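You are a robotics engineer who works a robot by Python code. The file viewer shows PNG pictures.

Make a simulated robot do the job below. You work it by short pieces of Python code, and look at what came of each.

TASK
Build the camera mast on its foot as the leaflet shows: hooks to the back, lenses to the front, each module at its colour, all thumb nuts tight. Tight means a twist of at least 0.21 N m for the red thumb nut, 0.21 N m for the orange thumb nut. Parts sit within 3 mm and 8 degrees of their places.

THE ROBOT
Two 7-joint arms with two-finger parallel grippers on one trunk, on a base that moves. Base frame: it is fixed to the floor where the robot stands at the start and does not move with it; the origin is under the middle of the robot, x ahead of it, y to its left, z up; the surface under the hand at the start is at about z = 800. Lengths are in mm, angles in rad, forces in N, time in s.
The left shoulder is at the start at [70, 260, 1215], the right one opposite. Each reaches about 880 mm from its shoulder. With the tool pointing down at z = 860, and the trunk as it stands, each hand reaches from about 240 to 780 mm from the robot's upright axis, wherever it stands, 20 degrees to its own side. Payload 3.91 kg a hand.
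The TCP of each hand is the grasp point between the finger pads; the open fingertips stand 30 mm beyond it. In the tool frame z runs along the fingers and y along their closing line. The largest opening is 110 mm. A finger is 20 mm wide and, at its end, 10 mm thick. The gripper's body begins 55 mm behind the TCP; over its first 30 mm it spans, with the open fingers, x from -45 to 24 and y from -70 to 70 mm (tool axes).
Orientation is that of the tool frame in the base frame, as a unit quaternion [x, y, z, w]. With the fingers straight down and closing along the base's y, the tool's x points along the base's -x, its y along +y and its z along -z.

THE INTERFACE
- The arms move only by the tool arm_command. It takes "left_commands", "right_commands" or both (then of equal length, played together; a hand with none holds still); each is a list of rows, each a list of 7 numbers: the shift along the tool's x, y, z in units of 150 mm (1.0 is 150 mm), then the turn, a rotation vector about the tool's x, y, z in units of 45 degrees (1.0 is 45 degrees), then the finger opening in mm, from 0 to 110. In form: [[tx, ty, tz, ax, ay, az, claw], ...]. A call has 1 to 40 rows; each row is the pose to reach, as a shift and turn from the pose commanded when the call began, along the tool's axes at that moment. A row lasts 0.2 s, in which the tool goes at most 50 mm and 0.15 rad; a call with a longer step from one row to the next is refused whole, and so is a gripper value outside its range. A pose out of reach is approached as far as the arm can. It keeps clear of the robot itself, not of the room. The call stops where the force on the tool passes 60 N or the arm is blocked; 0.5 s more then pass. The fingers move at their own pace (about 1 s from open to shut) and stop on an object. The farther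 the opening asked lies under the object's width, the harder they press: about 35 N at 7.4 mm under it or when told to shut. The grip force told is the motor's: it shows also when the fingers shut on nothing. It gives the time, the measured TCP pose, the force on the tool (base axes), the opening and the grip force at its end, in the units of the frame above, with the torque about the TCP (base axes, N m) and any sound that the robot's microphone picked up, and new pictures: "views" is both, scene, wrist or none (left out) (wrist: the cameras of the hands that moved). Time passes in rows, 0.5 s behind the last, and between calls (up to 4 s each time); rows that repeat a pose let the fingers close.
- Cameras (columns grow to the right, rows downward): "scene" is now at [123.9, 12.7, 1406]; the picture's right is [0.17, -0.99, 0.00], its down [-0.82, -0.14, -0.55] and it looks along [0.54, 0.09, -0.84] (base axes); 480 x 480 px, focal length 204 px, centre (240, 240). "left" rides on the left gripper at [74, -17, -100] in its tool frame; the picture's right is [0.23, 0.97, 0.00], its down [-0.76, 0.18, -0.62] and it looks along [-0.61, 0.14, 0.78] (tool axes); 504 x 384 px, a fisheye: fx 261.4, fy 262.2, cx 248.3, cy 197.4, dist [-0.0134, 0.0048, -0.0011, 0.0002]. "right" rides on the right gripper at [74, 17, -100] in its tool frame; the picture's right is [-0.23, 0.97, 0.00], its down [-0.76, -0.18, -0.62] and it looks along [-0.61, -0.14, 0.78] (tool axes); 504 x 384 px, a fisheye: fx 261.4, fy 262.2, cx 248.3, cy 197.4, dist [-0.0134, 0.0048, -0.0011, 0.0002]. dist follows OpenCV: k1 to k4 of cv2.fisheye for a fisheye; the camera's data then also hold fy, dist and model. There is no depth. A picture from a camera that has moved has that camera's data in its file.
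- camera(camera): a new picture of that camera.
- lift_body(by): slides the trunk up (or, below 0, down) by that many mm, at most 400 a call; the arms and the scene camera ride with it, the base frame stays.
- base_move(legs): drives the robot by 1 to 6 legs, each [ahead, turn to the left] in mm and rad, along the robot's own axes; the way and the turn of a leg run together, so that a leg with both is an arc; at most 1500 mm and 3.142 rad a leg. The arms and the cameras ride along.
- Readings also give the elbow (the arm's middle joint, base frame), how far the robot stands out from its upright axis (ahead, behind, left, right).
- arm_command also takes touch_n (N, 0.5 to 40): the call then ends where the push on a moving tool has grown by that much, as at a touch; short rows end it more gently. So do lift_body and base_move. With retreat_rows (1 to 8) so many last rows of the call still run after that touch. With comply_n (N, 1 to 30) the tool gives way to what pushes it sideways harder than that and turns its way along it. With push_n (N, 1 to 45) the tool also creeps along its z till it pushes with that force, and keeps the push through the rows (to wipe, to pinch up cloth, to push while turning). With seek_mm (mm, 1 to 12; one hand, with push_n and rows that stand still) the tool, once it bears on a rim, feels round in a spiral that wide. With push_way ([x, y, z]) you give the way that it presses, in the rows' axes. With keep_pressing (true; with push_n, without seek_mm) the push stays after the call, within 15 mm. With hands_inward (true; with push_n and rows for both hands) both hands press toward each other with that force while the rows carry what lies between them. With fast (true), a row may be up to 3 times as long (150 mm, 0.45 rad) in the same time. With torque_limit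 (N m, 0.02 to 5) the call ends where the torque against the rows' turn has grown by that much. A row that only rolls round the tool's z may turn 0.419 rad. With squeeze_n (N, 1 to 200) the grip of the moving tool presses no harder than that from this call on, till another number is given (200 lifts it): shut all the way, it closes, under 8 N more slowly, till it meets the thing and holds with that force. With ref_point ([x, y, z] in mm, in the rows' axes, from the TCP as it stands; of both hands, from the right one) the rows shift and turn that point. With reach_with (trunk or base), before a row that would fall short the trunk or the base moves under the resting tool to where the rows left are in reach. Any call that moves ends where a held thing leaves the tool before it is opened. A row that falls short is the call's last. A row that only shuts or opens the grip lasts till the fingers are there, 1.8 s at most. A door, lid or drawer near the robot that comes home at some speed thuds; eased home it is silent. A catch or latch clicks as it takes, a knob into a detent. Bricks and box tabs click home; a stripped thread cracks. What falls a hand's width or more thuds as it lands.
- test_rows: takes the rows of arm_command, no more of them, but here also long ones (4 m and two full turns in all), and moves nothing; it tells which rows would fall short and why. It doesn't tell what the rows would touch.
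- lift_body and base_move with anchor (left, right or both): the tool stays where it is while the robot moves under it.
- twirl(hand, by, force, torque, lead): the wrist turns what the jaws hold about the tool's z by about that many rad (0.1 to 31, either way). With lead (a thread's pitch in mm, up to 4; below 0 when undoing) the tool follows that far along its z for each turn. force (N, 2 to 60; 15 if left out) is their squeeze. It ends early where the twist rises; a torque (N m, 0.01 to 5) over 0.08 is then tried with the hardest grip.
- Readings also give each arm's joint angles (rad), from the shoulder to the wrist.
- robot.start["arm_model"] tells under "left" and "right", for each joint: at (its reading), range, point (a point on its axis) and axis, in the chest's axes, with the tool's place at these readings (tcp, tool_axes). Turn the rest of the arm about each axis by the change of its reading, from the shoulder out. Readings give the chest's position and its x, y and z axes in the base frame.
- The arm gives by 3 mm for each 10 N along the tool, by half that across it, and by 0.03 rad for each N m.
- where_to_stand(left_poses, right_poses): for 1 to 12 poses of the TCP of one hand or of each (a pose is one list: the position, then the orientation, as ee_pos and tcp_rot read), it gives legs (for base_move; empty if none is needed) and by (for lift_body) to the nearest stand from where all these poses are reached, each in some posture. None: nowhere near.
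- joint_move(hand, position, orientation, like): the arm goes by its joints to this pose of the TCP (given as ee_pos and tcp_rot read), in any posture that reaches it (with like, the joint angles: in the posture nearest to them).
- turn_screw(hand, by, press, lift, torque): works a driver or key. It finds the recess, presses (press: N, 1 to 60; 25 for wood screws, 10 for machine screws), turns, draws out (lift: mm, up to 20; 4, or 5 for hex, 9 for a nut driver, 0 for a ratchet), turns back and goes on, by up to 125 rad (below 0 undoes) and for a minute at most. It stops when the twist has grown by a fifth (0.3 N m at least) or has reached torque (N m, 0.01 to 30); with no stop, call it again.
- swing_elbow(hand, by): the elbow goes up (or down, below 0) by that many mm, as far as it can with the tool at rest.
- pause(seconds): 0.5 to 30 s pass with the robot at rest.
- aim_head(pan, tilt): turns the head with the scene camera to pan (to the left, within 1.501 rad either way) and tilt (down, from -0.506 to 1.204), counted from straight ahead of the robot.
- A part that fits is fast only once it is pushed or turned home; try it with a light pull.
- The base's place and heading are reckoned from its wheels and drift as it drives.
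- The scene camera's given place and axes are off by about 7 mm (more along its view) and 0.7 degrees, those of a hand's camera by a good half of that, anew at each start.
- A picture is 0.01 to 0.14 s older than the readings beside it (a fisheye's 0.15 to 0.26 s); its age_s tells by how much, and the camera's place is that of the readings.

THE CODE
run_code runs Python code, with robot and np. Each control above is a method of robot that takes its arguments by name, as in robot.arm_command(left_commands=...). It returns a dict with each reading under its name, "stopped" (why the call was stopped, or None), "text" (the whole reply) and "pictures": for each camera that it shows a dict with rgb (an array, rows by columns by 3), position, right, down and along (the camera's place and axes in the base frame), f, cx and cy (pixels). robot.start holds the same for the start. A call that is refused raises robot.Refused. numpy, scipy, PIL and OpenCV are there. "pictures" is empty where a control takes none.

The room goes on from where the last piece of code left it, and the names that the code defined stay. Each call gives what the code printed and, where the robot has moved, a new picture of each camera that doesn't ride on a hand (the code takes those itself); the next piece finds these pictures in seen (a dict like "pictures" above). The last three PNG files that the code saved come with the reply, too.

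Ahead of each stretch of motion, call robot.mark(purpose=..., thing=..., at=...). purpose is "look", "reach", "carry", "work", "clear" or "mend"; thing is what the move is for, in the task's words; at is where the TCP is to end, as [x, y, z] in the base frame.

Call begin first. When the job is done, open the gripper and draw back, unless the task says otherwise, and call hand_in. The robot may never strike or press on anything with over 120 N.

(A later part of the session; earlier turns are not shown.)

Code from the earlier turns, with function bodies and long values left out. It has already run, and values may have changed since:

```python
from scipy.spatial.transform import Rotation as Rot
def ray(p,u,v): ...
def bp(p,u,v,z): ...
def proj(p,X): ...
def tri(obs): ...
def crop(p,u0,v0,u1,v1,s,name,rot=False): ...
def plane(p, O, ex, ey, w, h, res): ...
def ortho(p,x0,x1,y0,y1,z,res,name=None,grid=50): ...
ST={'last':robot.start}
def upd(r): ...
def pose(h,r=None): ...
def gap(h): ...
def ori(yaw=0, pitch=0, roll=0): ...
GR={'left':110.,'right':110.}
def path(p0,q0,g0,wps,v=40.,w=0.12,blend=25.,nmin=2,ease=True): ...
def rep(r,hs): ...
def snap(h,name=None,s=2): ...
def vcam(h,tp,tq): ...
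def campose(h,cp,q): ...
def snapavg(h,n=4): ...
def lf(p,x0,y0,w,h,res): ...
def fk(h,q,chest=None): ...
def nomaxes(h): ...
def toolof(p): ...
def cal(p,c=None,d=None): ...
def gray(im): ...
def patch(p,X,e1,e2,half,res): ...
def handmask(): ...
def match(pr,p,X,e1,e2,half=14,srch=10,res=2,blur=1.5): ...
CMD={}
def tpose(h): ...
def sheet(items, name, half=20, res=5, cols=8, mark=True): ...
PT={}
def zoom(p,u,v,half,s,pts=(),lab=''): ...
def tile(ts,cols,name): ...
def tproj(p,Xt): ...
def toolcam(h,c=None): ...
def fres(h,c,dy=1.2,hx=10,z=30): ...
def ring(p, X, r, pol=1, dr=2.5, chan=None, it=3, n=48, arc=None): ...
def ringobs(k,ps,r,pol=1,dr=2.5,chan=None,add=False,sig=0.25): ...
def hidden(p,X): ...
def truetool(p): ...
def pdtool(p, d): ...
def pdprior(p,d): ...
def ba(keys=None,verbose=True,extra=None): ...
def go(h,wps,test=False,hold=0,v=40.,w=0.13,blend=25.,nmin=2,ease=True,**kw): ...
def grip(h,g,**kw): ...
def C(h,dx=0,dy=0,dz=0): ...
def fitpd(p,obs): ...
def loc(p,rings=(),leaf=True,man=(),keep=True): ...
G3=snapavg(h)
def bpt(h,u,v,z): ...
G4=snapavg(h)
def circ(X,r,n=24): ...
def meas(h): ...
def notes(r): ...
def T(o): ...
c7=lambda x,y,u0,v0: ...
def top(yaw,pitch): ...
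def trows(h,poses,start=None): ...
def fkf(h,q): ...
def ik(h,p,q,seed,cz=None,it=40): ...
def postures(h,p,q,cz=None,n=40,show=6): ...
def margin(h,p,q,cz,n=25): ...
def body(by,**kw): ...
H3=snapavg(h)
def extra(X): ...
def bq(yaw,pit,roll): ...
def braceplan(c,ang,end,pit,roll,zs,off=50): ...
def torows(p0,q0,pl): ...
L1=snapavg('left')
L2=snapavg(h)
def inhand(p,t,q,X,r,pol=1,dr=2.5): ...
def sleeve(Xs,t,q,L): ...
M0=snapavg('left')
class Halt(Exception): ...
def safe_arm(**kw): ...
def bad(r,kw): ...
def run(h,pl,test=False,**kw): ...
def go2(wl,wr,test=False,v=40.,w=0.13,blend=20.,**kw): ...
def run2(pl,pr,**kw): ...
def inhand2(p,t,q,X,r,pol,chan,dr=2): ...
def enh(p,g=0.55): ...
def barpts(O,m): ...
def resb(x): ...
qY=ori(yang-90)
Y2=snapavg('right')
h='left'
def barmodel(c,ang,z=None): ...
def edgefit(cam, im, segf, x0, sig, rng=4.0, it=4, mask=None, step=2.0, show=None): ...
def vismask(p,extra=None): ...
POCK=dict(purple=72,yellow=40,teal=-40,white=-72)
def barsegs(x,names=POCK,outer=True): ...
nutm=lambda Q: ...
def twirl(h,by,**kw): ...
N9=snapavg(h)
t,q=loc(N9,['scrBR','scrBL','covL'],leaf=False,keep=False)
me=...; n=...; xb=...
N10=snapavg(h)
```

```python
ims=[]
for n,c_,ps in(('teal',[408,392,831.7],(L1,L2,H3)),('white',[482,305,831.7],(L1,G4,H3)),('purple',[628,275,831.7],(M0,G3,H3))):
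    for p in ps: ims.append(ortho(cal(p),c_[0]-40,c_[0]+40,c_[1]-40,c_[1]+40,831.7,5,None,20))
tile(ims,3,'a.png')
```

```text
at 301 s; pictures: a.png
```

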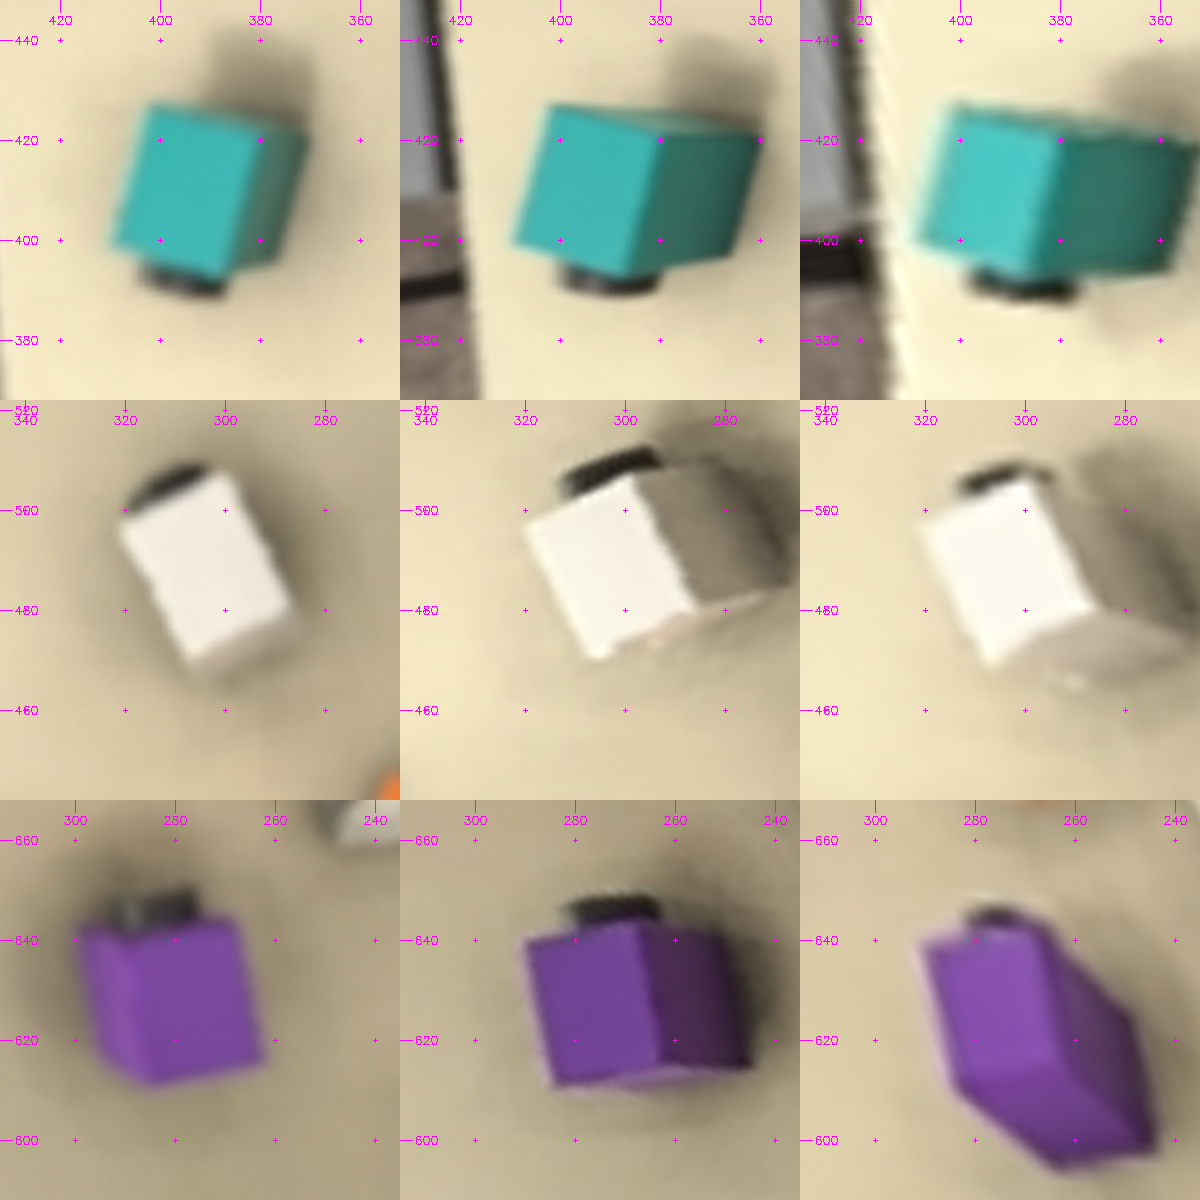

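```python
def boxsegs_tool(x,H=31.5):
    # tool frame: x[0:3] centre of the top face, x[3] roll about z, x[4] tilt about y; 24 along tool x, 30 along tool y
    Rr=Rot.from_rotvec([0,x[4],0])*Rot.from_euler('z',x[3]); c=[(i*12,j*15,0) for i,j in((1,1),(1,-1),(-1,-1),(-1,1))]
    S=[(c[i],c[(i+1)%4]) for i in range(4)]+[((12,15,H),(12,-15,H)),((12,15,0),(12,15,H)),((12,-15,0),(12,-15,H))]
    return Rr.apply(np.array(S,float).reshape(-1,3)).reshape(-1,2,3)+x[:3]
def modfit(p,x0,sig=(1.5,1,.6,.02,.008),name=None,rng=4):
    sh=[]; x,sd,n,me=edgefit(toolcam(p['hand']),p['rgb'],boxsegs_tool,x0,sig,show=sh,step=1.2,rng=rng)
    print('module',np.round(x,3).tolist(),np.round(sd,3).tolist(),n,me)
    return x,zoom(p,243,160,50,8,sh[1])
xm,im=modfit(Y2,[0,-3.5,10.8,0,0]); tile([im],1,'a.png')
MOD=dict(teal=(np.array([410.2,394.5,831.7]),166.),white=(np.array([488.8,303.2,831.7]),26.),purple=(np.array([627.3,276.5,831.7]),11.5))
def dirv(a): return np.array([np.cos(np.radians(a)),np.sin(np.radians(a)),0])
def modbot(x): return x[:3]+Rot.from_rotvec([0,x[4],0]).apply([0,0,31.5])
BARC=np.array([457.3,60.8,1003.7]); hb=5.6
def pocket(n): return BARC+POCK[n]*dirv(hb+90)
qYp=ori(hb-270)*Rot.from_rotvec([0,0,-xm[3]])
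hvY=pocket('yellow')+[0,0,4]-qYp.apply(modbot(xm)); print(hvY, qYp.apply([0,1,0]))
qW=top(26-90,0); gW=MOD['white'][0]*[1,1,0]+dirv(26)*3.5
wl=[(C('left',0,0,60),None,46,30),(np.array([485,220,1085.]),qW,52),(gW+[0,0,960],qW,54),(gW+[0,0,885],qW,54,25)]
wr=[(C('right',0,0,45),qY,0,20),(np.array([485,-190,1000.]),ori(-120)),(np.array([490,-110,1095.]),ori(-190)),(hvY+[12,-25,42],ori(-255)),(hvY+[0,0,12],qYp,0,25),(hvY,qYp,0,10)]
go2(wl,wr,test=True)
pl=path(*CMD['right'],0,wr,40,.13,20); print(len(pl),[np.round(x[0]).tolist() for x in pl[10::2]])
```

```text
module [-1.335, -3.365, 11.301, 0.011, 0.012] [0.176, 0.078, 0.297, 0.005, 0.004] 166 0.38
[ 450.2   99.3 1050.5] [-1.  -0.1  0. ]
34 every row is in reach
34 [[485.0, -191.0, 990.0], [486.0, -180.0, 1012.0], [487.0, -163.0, 1032.0], [488.0, -146.0, 1052.0], [489.0, -129.0, 1072.0], [490.0, -112.0, 1092.0], [485.0, -75.0, 1095.0], [478.0, -33.0, 1094.0], [472.0, 8.0, 1093.0], [466.0, 50.0, 1093.0], [456.0, 87.0, 1077.0], [450.0, 99.0, 1054.0]]
at 301 s; pictures: scene, a.png
```

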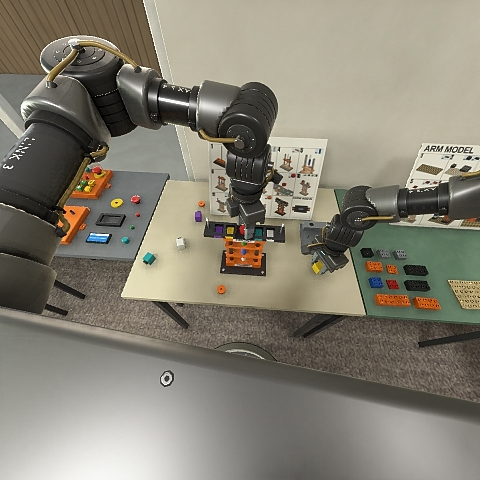

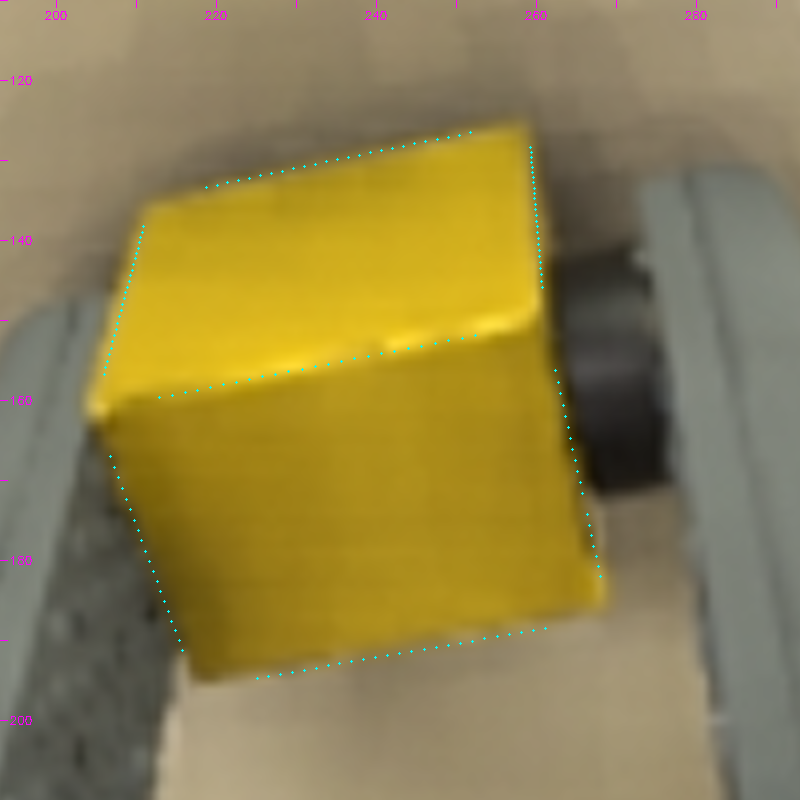

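```python
wr=[(C('right',0,0,45),qY,0,20),(np.array([485,-190,1005.]),ori(-120)),(np.array([490,-115,1104.]),ori(-190)),(hvY+[14,-30,50],ori(-255)),(hvY+[0,0,12],qYp,0,25),(hvY,qYp,0,10)]
robot.mark(purpose='carry',thing='yellow module',at=(hvY-[0,0,11]).tolist())
go2(wl,wr)
h='right'
Y3=snapavg(h); W1=snapavg('left'); crop(enh(Y3,.8),0,0,504,260,3,'a.png'); crop(W1,0,0,504,260,3,'b.png')
def modmask(x):
    return lambda Q:((np.abs(Q[...,0]-x[0])<13.5)&(np.abs(Q[...,1])<20)&(Q[...,2]>x[2]-1)&(Q[...,2]<x[2]+32.5))
t,q=loc(Y3,['scrBR','scrBL','scrFR','scrFL','or1','covR'],leaf=True,keep=False)
xm,im=modfit(Y3,xm)
sh=[]; xb,sd,n,me=edgefit(cal(Y3),Y3['rgb'],barsegs,[*BARC,np.radians(hb),0,0],[1.5,1.5,1.,.02,.004,.004],mask=vismask(Y3,modmask(xm)),show=sh); print(np.round(xb,3).tolist(),np.round(sd,3).tolist(),n,me)
tile([zoom(enh(Y3,.7),245,110,110,5,sh[1])],1,'c.png')
```

```text
left t 308.5 rows 34 tcp [493.4, 304.8, 883.8] -cmd [1.4, 0.1, -1.2] [-0.0022, -0.0009, -0.0071] F [0.3, -0.5, 0.2] gap 54.1 J [1.646, 0.661, -2.168, 1.791, -1.018, -0.056, -1.599]
right t 308.5 rows 34 tcp [449.4, 99.8, 1050.3] -cmd [-0.7, 0.5, -0.2] [0.0007, -0.0068, 0.0127] F [0.5, -0.3, -0.8] gap 36.1 J [1.897, -0.267, -1.843, 1.484, -1.237, 0.337, 1.644]
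  | stops so far: 1, the hardest at 87 N
loc 73 9 med 0.13 {'scrFL': 0.2, 'or1': 0.1} true [ 449.    99.7 1050.3] true-read [-0.5 -0.2 -0.1] true-cmd [-1.1  0.4 -0.2] [0.0008, -0.0047, 0.0088]
module [-1.207, -3.045, 11.188, 0.019, 0.016] [0.187, 0.082, 0.277, 0.006, 0.004] 152 0.36
[457.625, 61.81, 1003.638, 0.088, 0.001, 0.001] [0.081, 0.093, 0.252, 0.001, 0.003, 0.004] 94 0.16
at 308 s; pictures: scene, a.png, b.png, c.png
```

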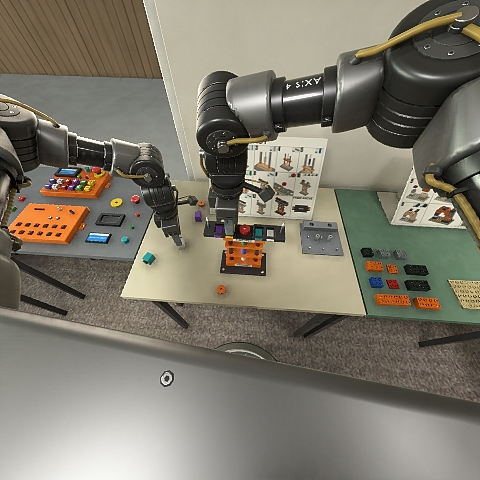

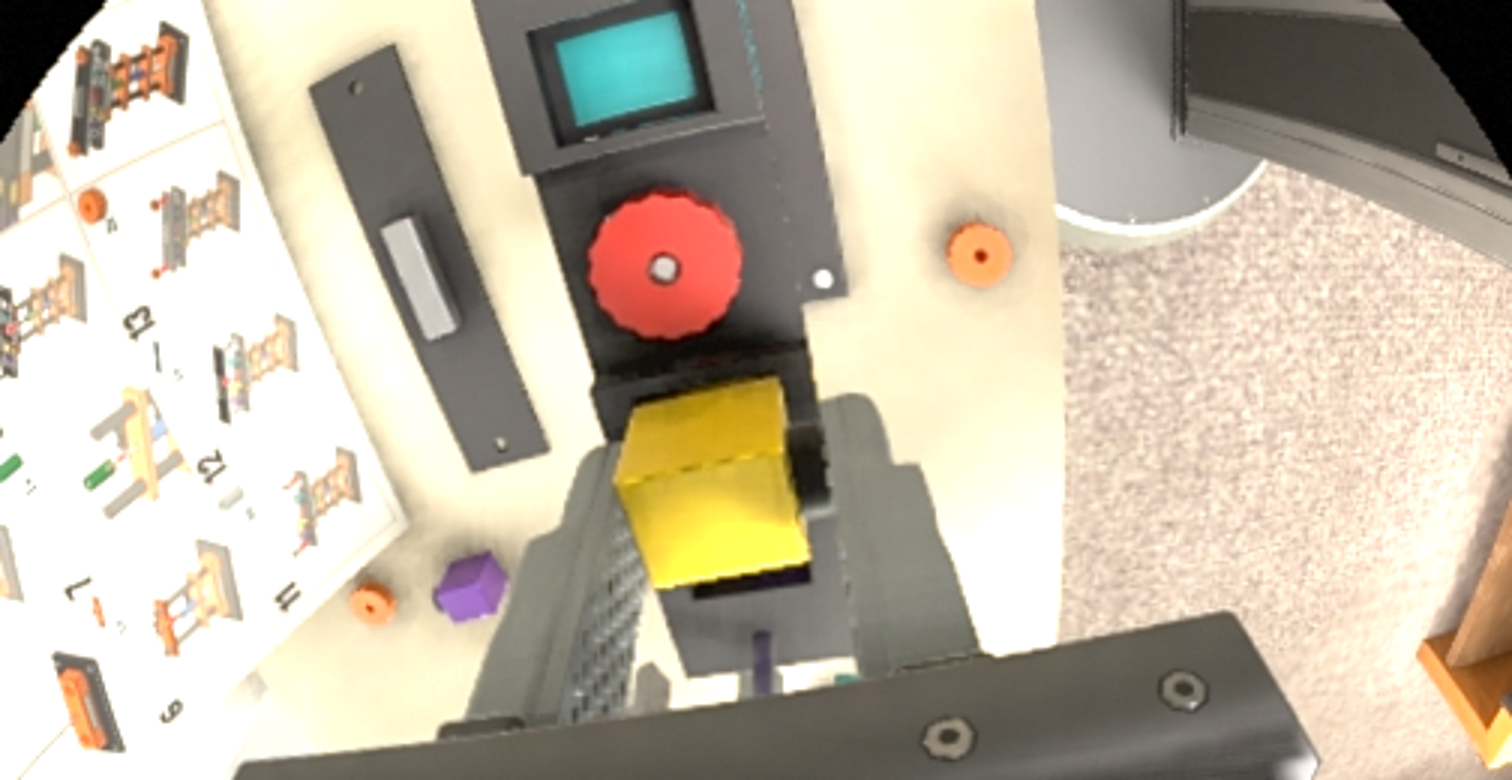

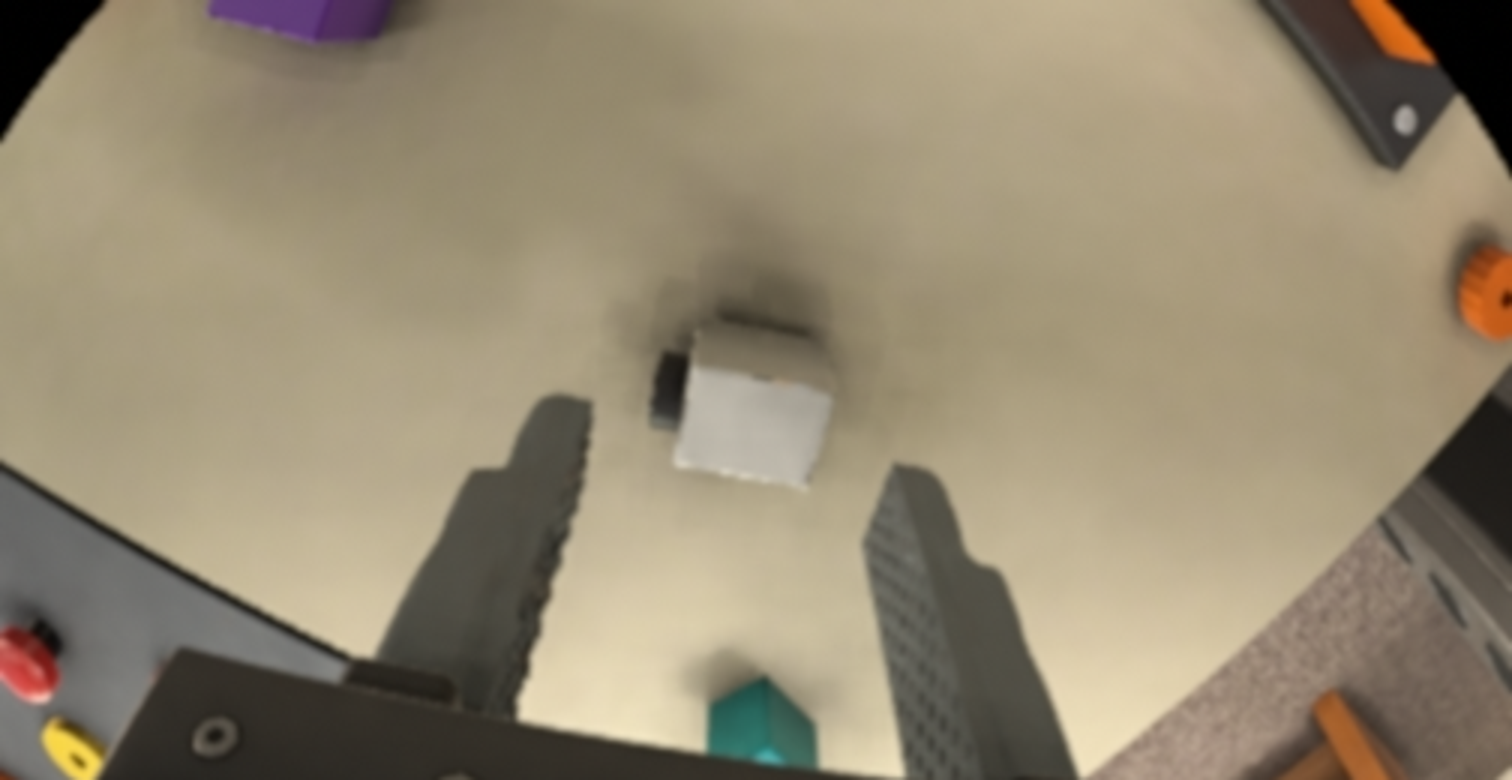

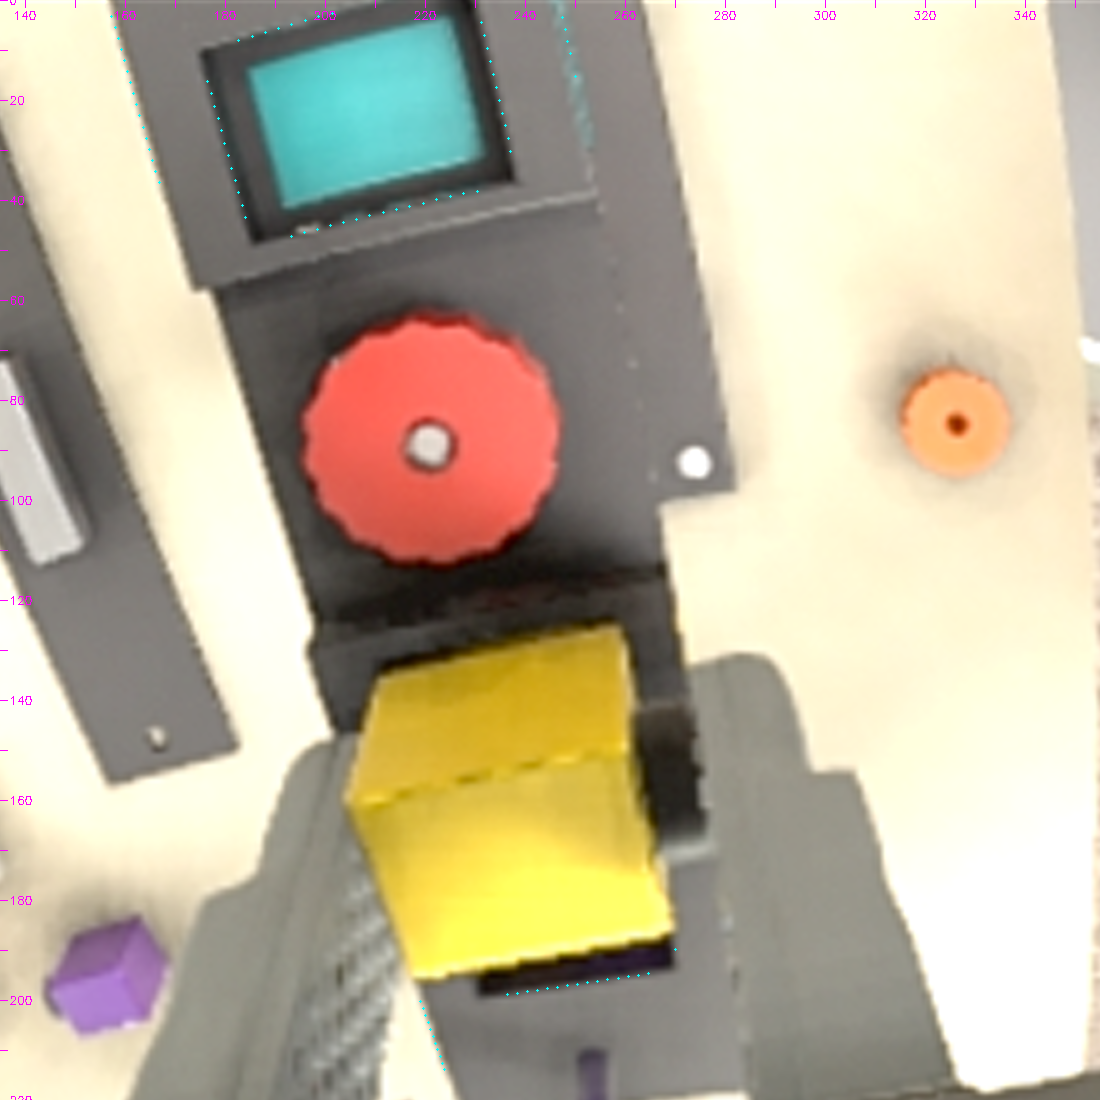

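```python
def modoff(t,q,xm,xb,name):
    Rb=Rot.from_euler('z',xb[3]); pk=xb[:3]+Rb.apply([0,POCK[name],0]); e=t+q.apply(modbot(xm))-pk
    Rm=q*Rot.from_rotvec([0,xm[4],0])*Rot.from_euler('z',xm[3]); yv=Rm.apply([0,1,0]); dy=(np.arctan2(yv[1],yv[0])-xb[3]+np.pi/2)%np.pi-np.pi/2
    print('offset',np.round(e,2).tolist(),'yaw',round(dy,4),'lean',np.round(Rm.apply([0,0,1]),4).tolist()); return e,dy
e,dy=modoff(t,q,xm,xb,'yellow')
Rb=Rot.from_euler('z',xb[3]); pk=xb[:3]+Rb.apply([0,40,0])
pc=pk+Rb.apply([[15.35*a_,12.3*b_,0] for a_ in np.linspace(-1,1,12) for b_ in(-1,1)]+[[15.35*a_,12.3*b_,0] for b_ in np.linspace(-1,1,10) for a_ in(-1,1)])
tile([zoom(enh(Y3,.5),237,150,45,11,proj(cal(Y3),pc)),np.pad(im,((0,190),(0,190),(0,0)))],2,'a.png')
```

```text
offset [-1.94, -0.87, 4.04] yaw 0.0104 lean [0.0065, -0.0149, -0.9999]
at 308 s; pictures: a.png
```

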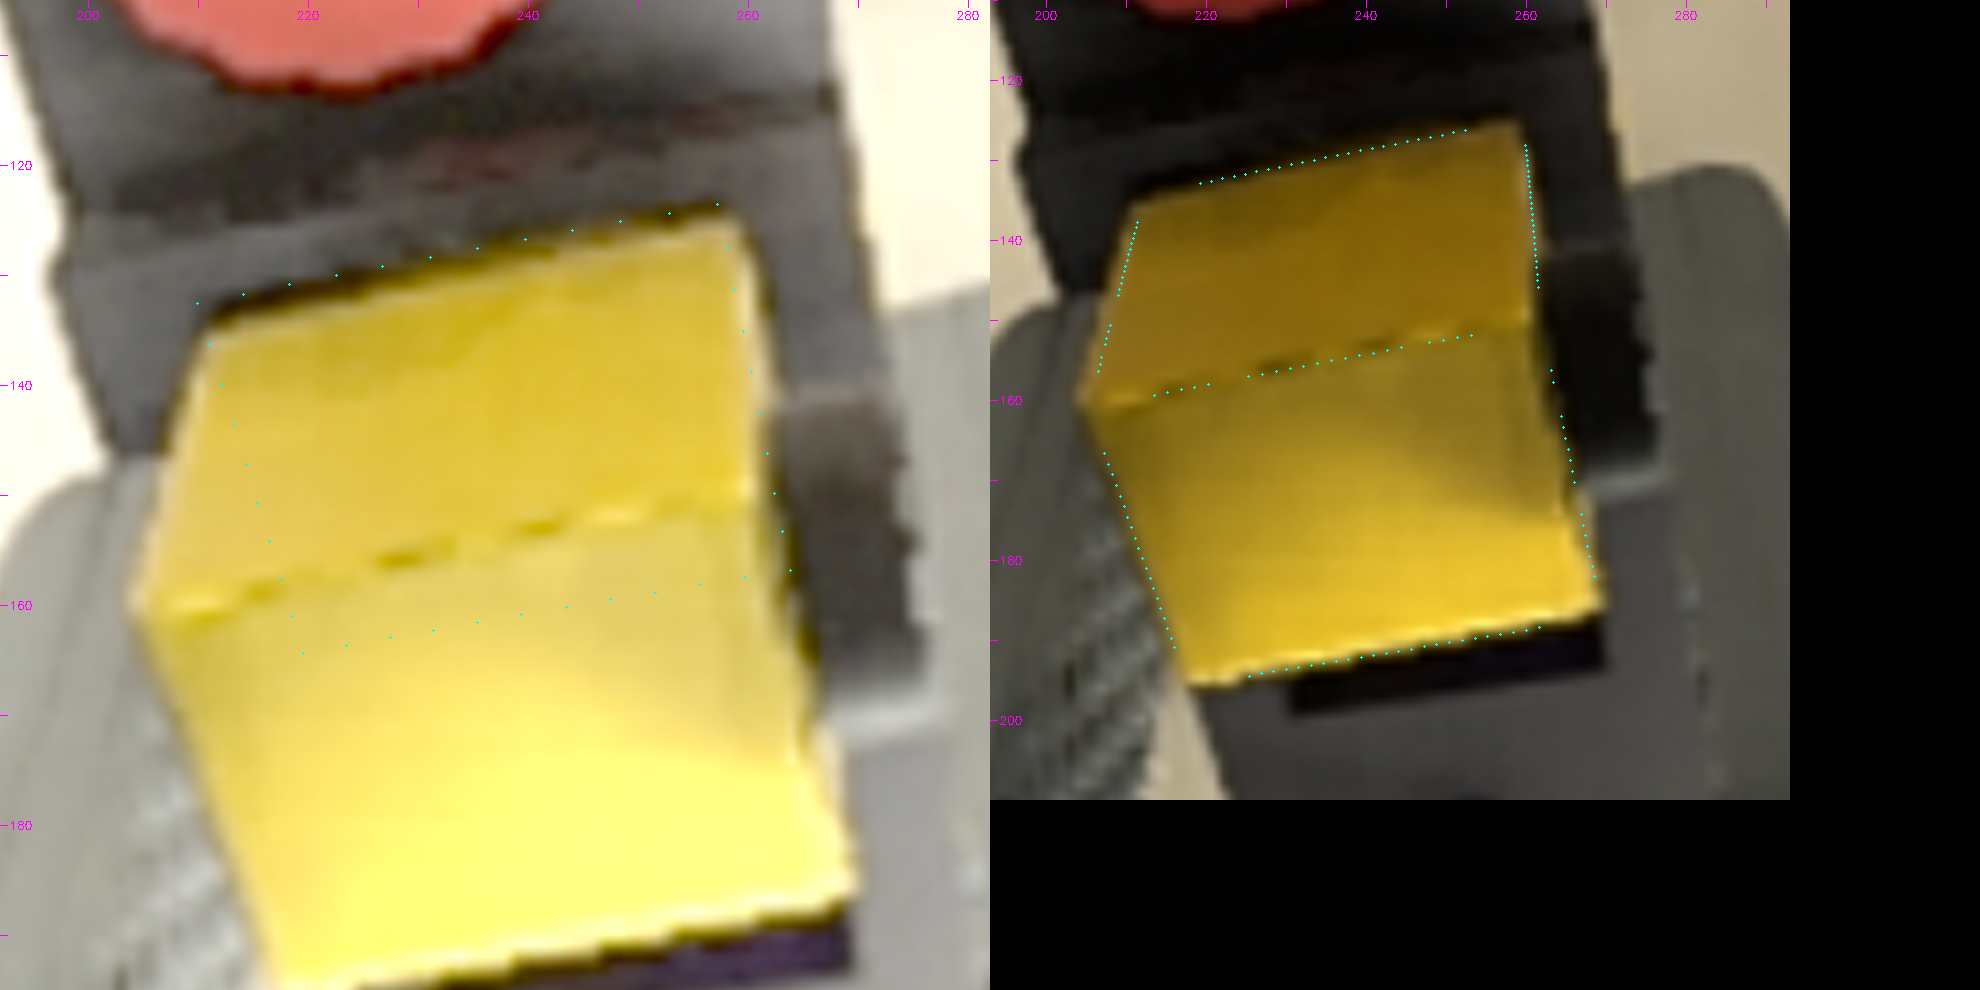

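```python
xm=np.array([-1.3,-3.35,11.25,0.012,0.012])
def adjust(h,e,dy,dz):
    p_,q_=CMD[h]; Rz=Rot.from_rotvec([0,0,-dy]); return go(h,[(p_+[-e[0],-e[1],dz],Rz*q_)],nmin=2)
def look(h,xm,name,rings,leaf=True):
    p=snapavg(h); t,q=loc(p,rings,leaf=leaf,keep=False); sh=[]
    xb,sd,n,me=edgefit(cal(p),p['rgb'],lambda x:barsegs(x,FREE),[*BARC,np.radians(hb),0,0],[1.5,1.5,1.,.02,.003,.003],mask=vismask(p,occl(p,xm)),show=sh); print('bar',np.round(xb,3).tolist(),n,me)
    e,dy=modoff(t,q,xm,xb,name); p['sh']=sh; return p,e,dy
FREE=list(POCK)
def occl(p,xm):
    t,q=truetool(p); mm=modmask(xm)
    def f(Q):
        hid=mm(Q); Wd=q.apply(Q.reshape(-1,3)).reshape(Q.shape)+t-BARC; s=Wd@dirv(hb+90); w=Wd@dirv(hb)
        hid|=(np.hypot(s,w)<15.5)&(Wd[...,2]<7.5)
        hid|=(np.hypot(np.abs(s)-100,w)<4.5)&(Wd[...,2]<44)
        for n in POCK:
            if n not in FREE: hid|=(np.abs(s-POCK[n])<13.5)&(w<16.5)&(w>-23.5)&(Wd[...,2]<25.5)
        return hid
    return f
e,dy=modoff(t,q,xm,xb,'yellow')
adjust(h,e,dy,-2.2)
Y4,e,dy=look(h,xm,'yellow',['scrFL','or1','covR'])
if np.hypot(*e[:2])>1.5: raise Halt('off')
z0=CMD[h][0][2]; s=-0.7*e; qq=Rot.from_rotvec([0,0,-0.7*dy])*CMD[h][1]
r=go(h,[(C(h,s[0],s[1],-0.7),qq,0,0.7),(C(h,s[0],s[1],-12),None,0,2)],blend=0.3,ease=False,touch_n=5)
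print('sank',z0-CMD[h][0][2])
Y5,e,dy=look(h,xm,'yellow',['scrFL','or1','covR'])
tile([zoom(enh(Y5,.5),237,150,45,9)],1,'a.png')
```

```text
offset [-1.67, -0.62, 3.98] yaw 0.0173 lean [0.0061, -0.0111, -0.9999]
right t 309.5 rows 3 tcp [451.0, 99.2, 1047.8] -cmd [-0.8, -0.8, -0.5] [0.0008, -0.0052, 0.0059] F [0.5, 0.3, -0.3] T [0.0, -0.05, 0.01] gap 36.1 gf 35.1 J [1.89, -0.267, -1.845, 1.473, -1.241, 0.335, 1.658]
  | stops so far: 1, the hardest at 87 N
loc 75 11 med 0.12 {'scrFL': 0.1, 'or1': 0.0, 'covR': 0.2} true [ 450.2  100.  1048.3] true-read [-0.2  0.5  0.6] true-cmd [-1.6  0.1  0. ] [0.0011, -0.0065, 0.0048]
bar [457.105, 61.888, 1003.168, 0.088, -0.0, 0.0] 95 0.14
offset [0.14, -0.45, 2.41] yaw -0.0035 lean [0.0076, -0.0109, -0.9999]
right t 311.1 rows 7 tcp [451.3, 100.3, 1037.9] -cmd [-0.5, 0.0, 1.6] [0.0033, -0.004, 0.0032] F [0.6, 2.2, 3.0] T [0.06, 0.07, 0.0] gap 36.1 gf 35.0 J [1.869, -0.269, -1.854, 1.471, -1.232, 0.318, 1.658]
  | stops so far: 1, the hardest at 87 N
sank 12.0
loc 76 9 med 0.11 {'scrFL': 0.2, 'or1': 0.0} true [ 449.9  100.9 1039. ] true-read [-0.3  0.1  0.9] true-cmd [-1.8  0.7  2.7] [0.0012, -0.0063, 0.0017]
bar [456.995, 61.966, 1002.885, 0.089, 0.001, 0.001] 114 0.26
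offset [-0.02, 0.38, -6.64] yaw -0.0049 lean [0.0074, -0.0107, -0.9999]
at 311 s; pictures: scene, a.png
```

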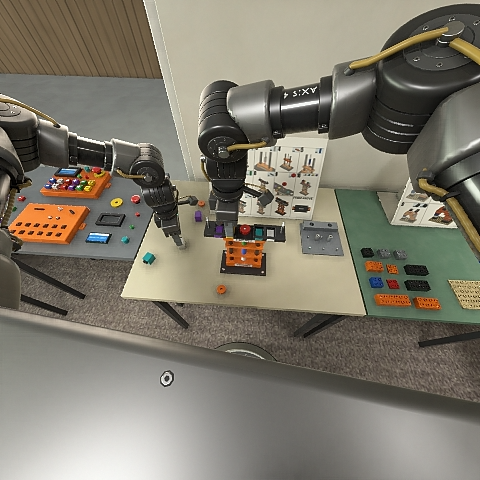

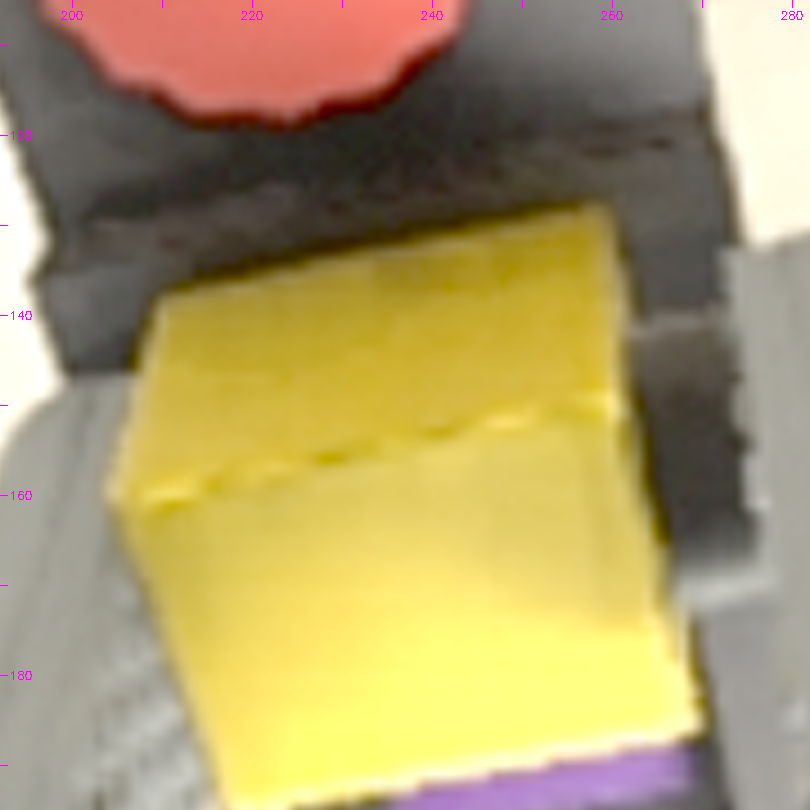

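```python
S=snapavg('scene'); R1=snapavg('right'); W1=snapavg('left')
crop(S,0,0,480,480,2,'s.png'); crop(R1,0,0,504,384,2,'r.png'); crop(W1,0,0,504,384,2,'l.png')
print(MOD,gW,meas('right'),meas('left'))
```

```text
{'teal': (array([410.2, 394.5, 831.7]), 166.0), 'white': (array([488.8, 303.2, 831.7]), 26.0), 'purple': (array([627.3, 276.5, 831.7]), 11.5)} [491.9 304.7   0. ] (array([ 451.3,  100.3, 1037.9]), Rotation.from_matrix(array([[ 0.1, -1. ,  0. ],
                            [-1. , -0.1,  0. ],
                            [-0. , -0. , -1. ]]))) (array([493.1, 304.6, 883.6]), Rotation.from_matrix(array([[ 0.4, -0.9,  0. ],
                            [-0.9, -0.4, -0. ],
                            [ 0. , -0. , -1. ]])))
at 311 s; pictures: s.png, r.png, l.png
```

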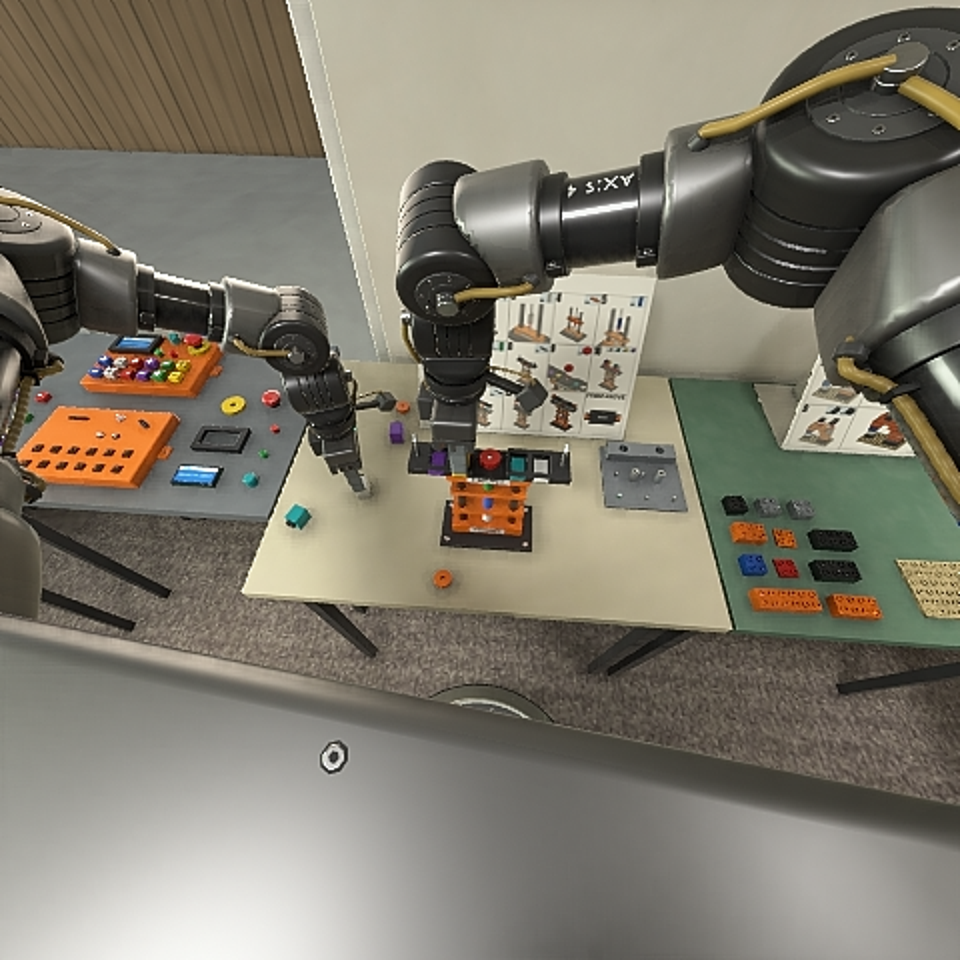

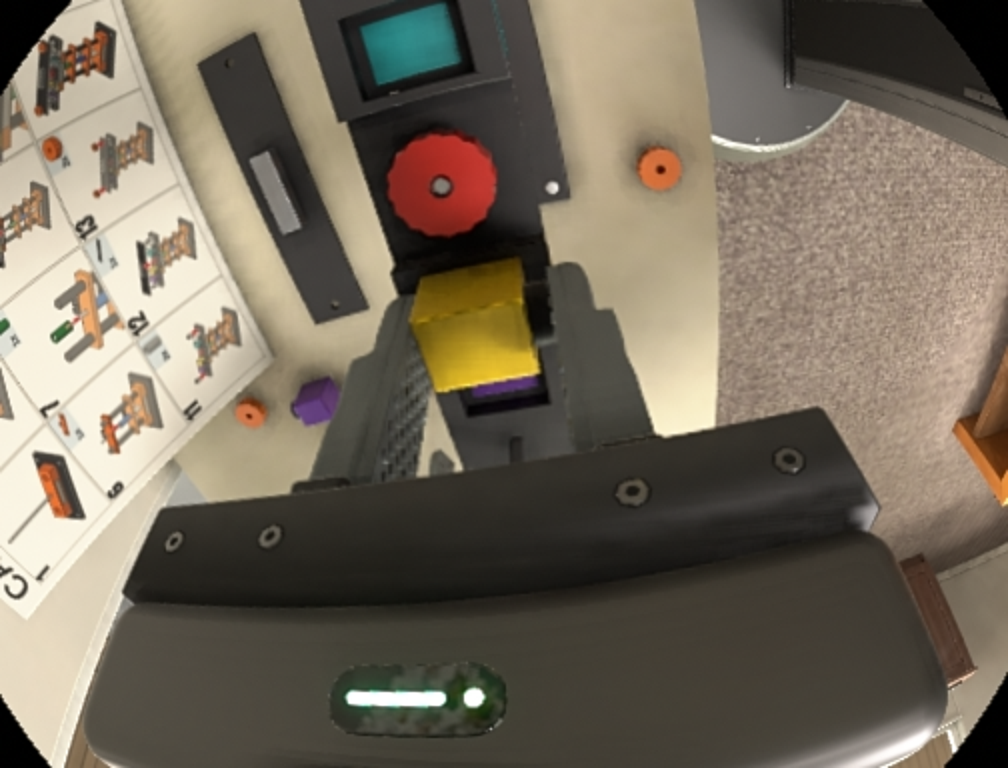

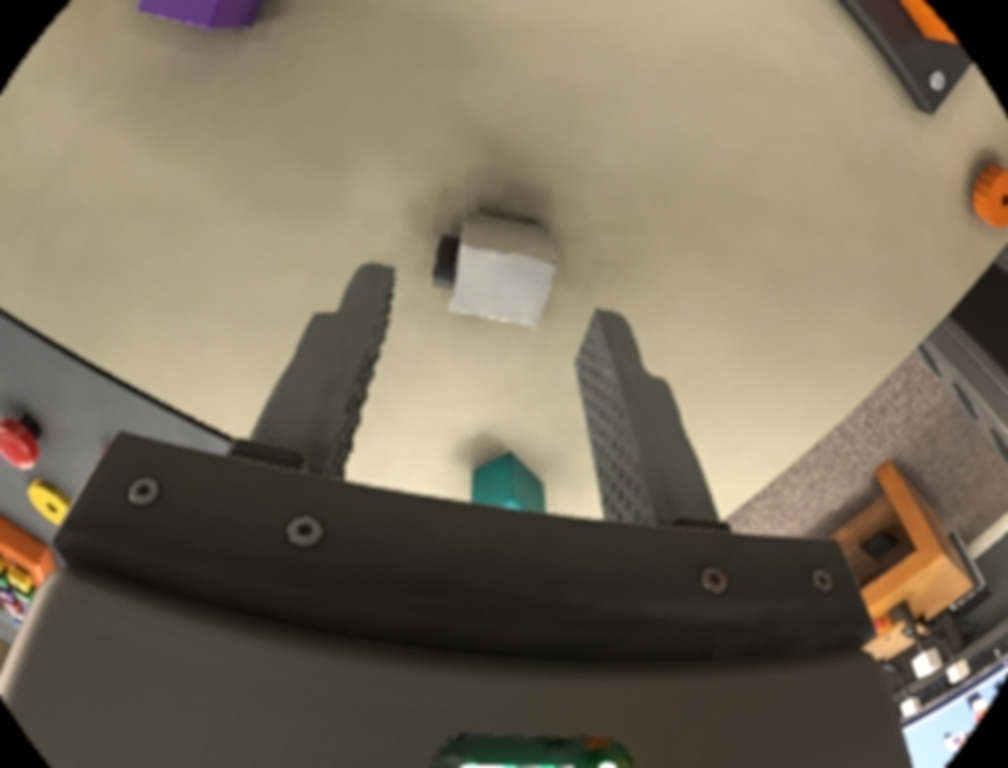

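```python
sh=[]; x,sd,n,me=edgefit(toolcam('left'),W1['rgb'],boxsegs_tool,[0,3.5,51.5,0,0],(3,3,1,.08,.004),show=sh,step=1.2,rng=5)
print(x.round(3),sd.round(3),n,me)
tile([zoom(W1,250,135,50,8,sh[1])],1,'z.png')
t,q=toolof(W1); print(t+q.apply(x[:3]))
for nm,Ps in (('sp1',PT['sp1']),('sp2',PT['sp2'])):
  for yaw in (0,30,60,95.6):
    print(nm,yaw,trows('right',[(C('right',0,0,70),CMD['right'][1]),(Ps+[0,0,250],ori(yaw)),(Ps+[0,0,20],ori(yaw))])[:150])
```

```text
[-1.2  3.7 51.5 -0.1 -0. ] [0.2 0.1 0.4 0.  0. ] 158 0.37
[488.6 303.5 832.6]
sp1 0 every row is in reach
sp1 30 every row is in reach
sp1 60 every row is in reach
sp1 95.6 every row is in reach
sp2 0 every row is in reach
sp2 30 every row is in reach
sp2 60 every row is in reach
sp2 95.6 every row is in reach
at 311 s; pictures: scene, z.png
```

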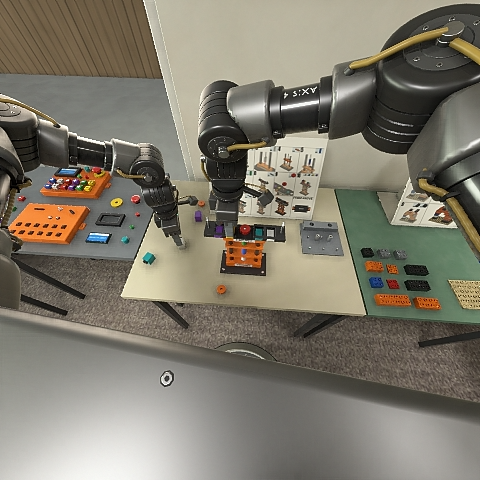

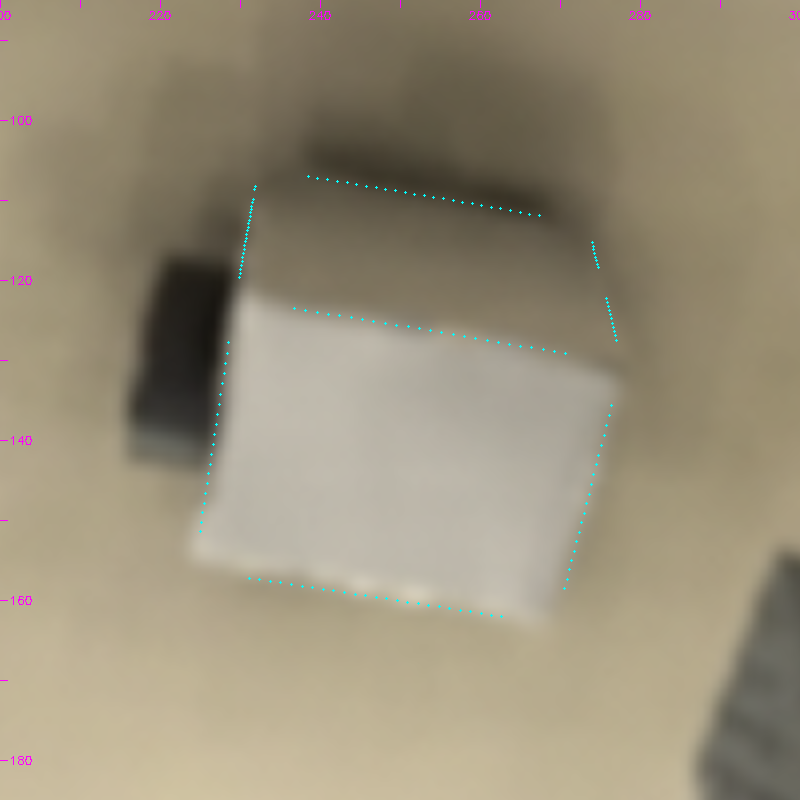

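```python
np.set_printoptions(precision=3,suppress=True); print(x)
stL=BARC+100*dirv(hb+90); stR=BARC-100*dirv(hb+90)
up=(C('right',0,0,70),CMD['right'][1])
for yaw,pt in ((95.6,0),(95.6,10),(95.6,20),(95.6,30),(60,0),(30,0),(5.6,0)):
    print('L',yaw,pt,trows('right',[up,([*stL[:2],1103],ori(yaw,pt)),([*stL[:2],1045],ori(yaw,pt))])[:420])
for yaw,pt in ((95.6,0),(95.6,20),(5.6,0)):
    print('R',yaw,pt,trows('right',[up,([*stR[:2],1103],ori(yaw,pt)),([*stR[:2],1045],ori(yaw,pt))])[:420])
print(ST['last']['text'])
```

```text
[-1.163  3.722 51.542 -0.052 -0.003]
L 95.6 0 right hand would fall short: row 2, 3 (row 2: the arm would meet the robot's body; short by 18.0 mm and 0.0 rad; no clear posture reaches the last pose from here; it does with the base 200.0 mm ahead and 0.0 to the left and the trunk moved by -300.0; it does with the tool turned by [0.035, -0.262, 0.0] rad about the base axes; with reach_with the robot looks for a place from which the rows are in reach)
L 95.6 10 every row is in reach
L 95.6 20 every row is in reach
L 95.6 30 every row is in reach
L 60 0 right hand would fall short: row 2, 3 (row 2: joint 2, 5 at its end (1 is at the shoulder); short by 6.0 mm and 0.052 rad; no clear posture reaches the last pose from here; it does with the base 200.0 mm ahead and 0.0 to the left and the trunk moved by -300.0; it does with the tool turned by [0.122, 0.227, 0.0] rad about the base axes; with reach_with the robot looks for a place from which the rows are in reach)
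L 30 0 right hand would fall short: row 2, 3 (row 2: joint 2, 5 at its end (1 is at the shoulder); short by 6.0 mm and 0.087 rad; no clear posture reaches the last pose from here; it does with the base 200.0 mm ahead and 0.0 to the left and the trunk moved by -300.0; it does with the tool turned by [0.227, 0.14, 0.0] rad about the base axes; with reach_with the robot looks for a place from which the rows are in reach)
L 5.6 0 right hand would fall short: row 2, 3 (row 2: joint 2, 5, 7 at its end (1 is at the shoulder); short by 6.0 mm and 0.087 rad; no clear posture reaches the last pose from here; it does with the tool turned by [0.157, 0.209, 0.0] rad about the base axes; with reach_with the robot looks for a place from which the rows are in reach)
R 95.6 0 every row is in reach
R 95.6 20 every row is in reach
R 5.6 0 right hand would fall short: row 2, 3 (row 2: joint 5, 7 at its end (1 is at the shoulder); short by 12.0 mm and 0.14 rad; another posture of the arm reaches the last pose; with reach_with the robot looks for a place from which the rows are in reach)
t: 311.1
left_ee_pos: [493.1, 304.5, 883.2]
left_tcp_rot: [0.846, -0.533, 0.001, 0.001]
left_contact_force: [-0.2, 0.7, 0.3]
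left_torque: [-0.01, -0.05, 0.03]
left_finger_gap: 54.1
left_finger_force: 0.0
left_joint angles: [1.646, 0.66, -2.168, 1.789, -1.018, -0.056, -1.597]
left_elbow: [386.5, 470.4, 1271.3]
right_ee_pos: [452.2, 100.4, 1037.5]
right_tcp_rot: [0.741, -0.672, 0.0, -0.003]
right_contact_force: [0.6, 2.2, 3.0]
right_torque: [0.06, 0.07, 0.0]
right_finger_gap: 36.1
right_finger_force: 35.0
right_joint angles: [1.869, -0.269, -1.854, 1.471, -1.232, 0.318, 1.658]
right_elbow: [416.7, -131.8, 1366.8]
right joints allow a turn about the tool's z of: [1.396, -2.269]
trunk travel left (down, up): [-780.0, 160.0]
robot x, y, heading: [0.2, 0.3, 0.003]
stands out: [565.0, 284.0, 554.0, 330.0]
chest position: [0.4, -0.1, 1267.7]
chest axes: [[1.0, 0.0001, -0.0001], [-0.0001, 1.0, -0.0005], [0.0001, 0.0005, 1.0]]
head pan, tilt: [0.169, 0.99]
stops so far: 1, the hardest at 87 N
at 311 s; pictures: scene
```

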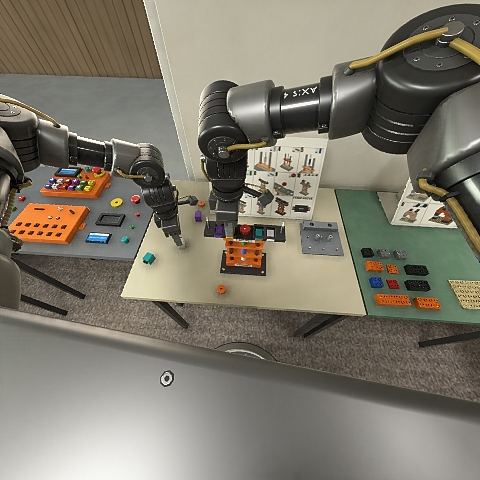

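```python
FREE.remove('yellow')
pl0,ql0=CMD['left']; pr0,qr0=CMD['right']
ql1=ql0*Rot.from_rotvec([0,0,x[3]]); pl1=pl0+ql0.apply([x[0],x[1]-3.5,0])+[0,0,-40.5]
robot.mark(purpose='clear',thing='yellow module',at=(pr0+[0,0,68]).tolist())
# right opens, then rises; left comes down
PR=[(pr0+[0,0,0.5],qr0,47),(pr0+[0,0,1.5],qr0,47)]+path(pr0+[0,0,1.5],qr0,47,[(pr0+[0,0,70],None,47)],nmin=4)
PL=path(pl0,ql0,54,[(pl0+ql0.apply([x[0],x[1]-3.5,0])+[0,0,-18],ql1,52),(pl1,ql1,48)],nmin=len(PR))
run2(PL,PR)
W2=snapavg('left'); R2=snapavg('right')
xm,im=modfit(W2,[0,3.5,11,0,0]); tile([im],1,'z.png'); crop(R2,0,0,504,384,2,'r.png')
```

```text
left t 313.3 tcp [490.6, 306.1, 842.6] -cmd [-0.7, 0.4, -1.9] F [0.0, -0.5, -0.4] gap 48.2 0.0
right t 313.3 tcp [451.4, 100.6, 1106.3] -cmd [-0.3, 0.4, -0.0] F [-0.3, -0.1, -0.2] gap 46.9 0.0
  | stops so far: 1, the hardest at 87 N
module [1.091, 2.011, 11.598, -0.009, -0.009] [0.159, 0.07, 0.25, 0.006, 0.004] 158 0.37
at 313 s; pictures: scene, z.png, r.png
```

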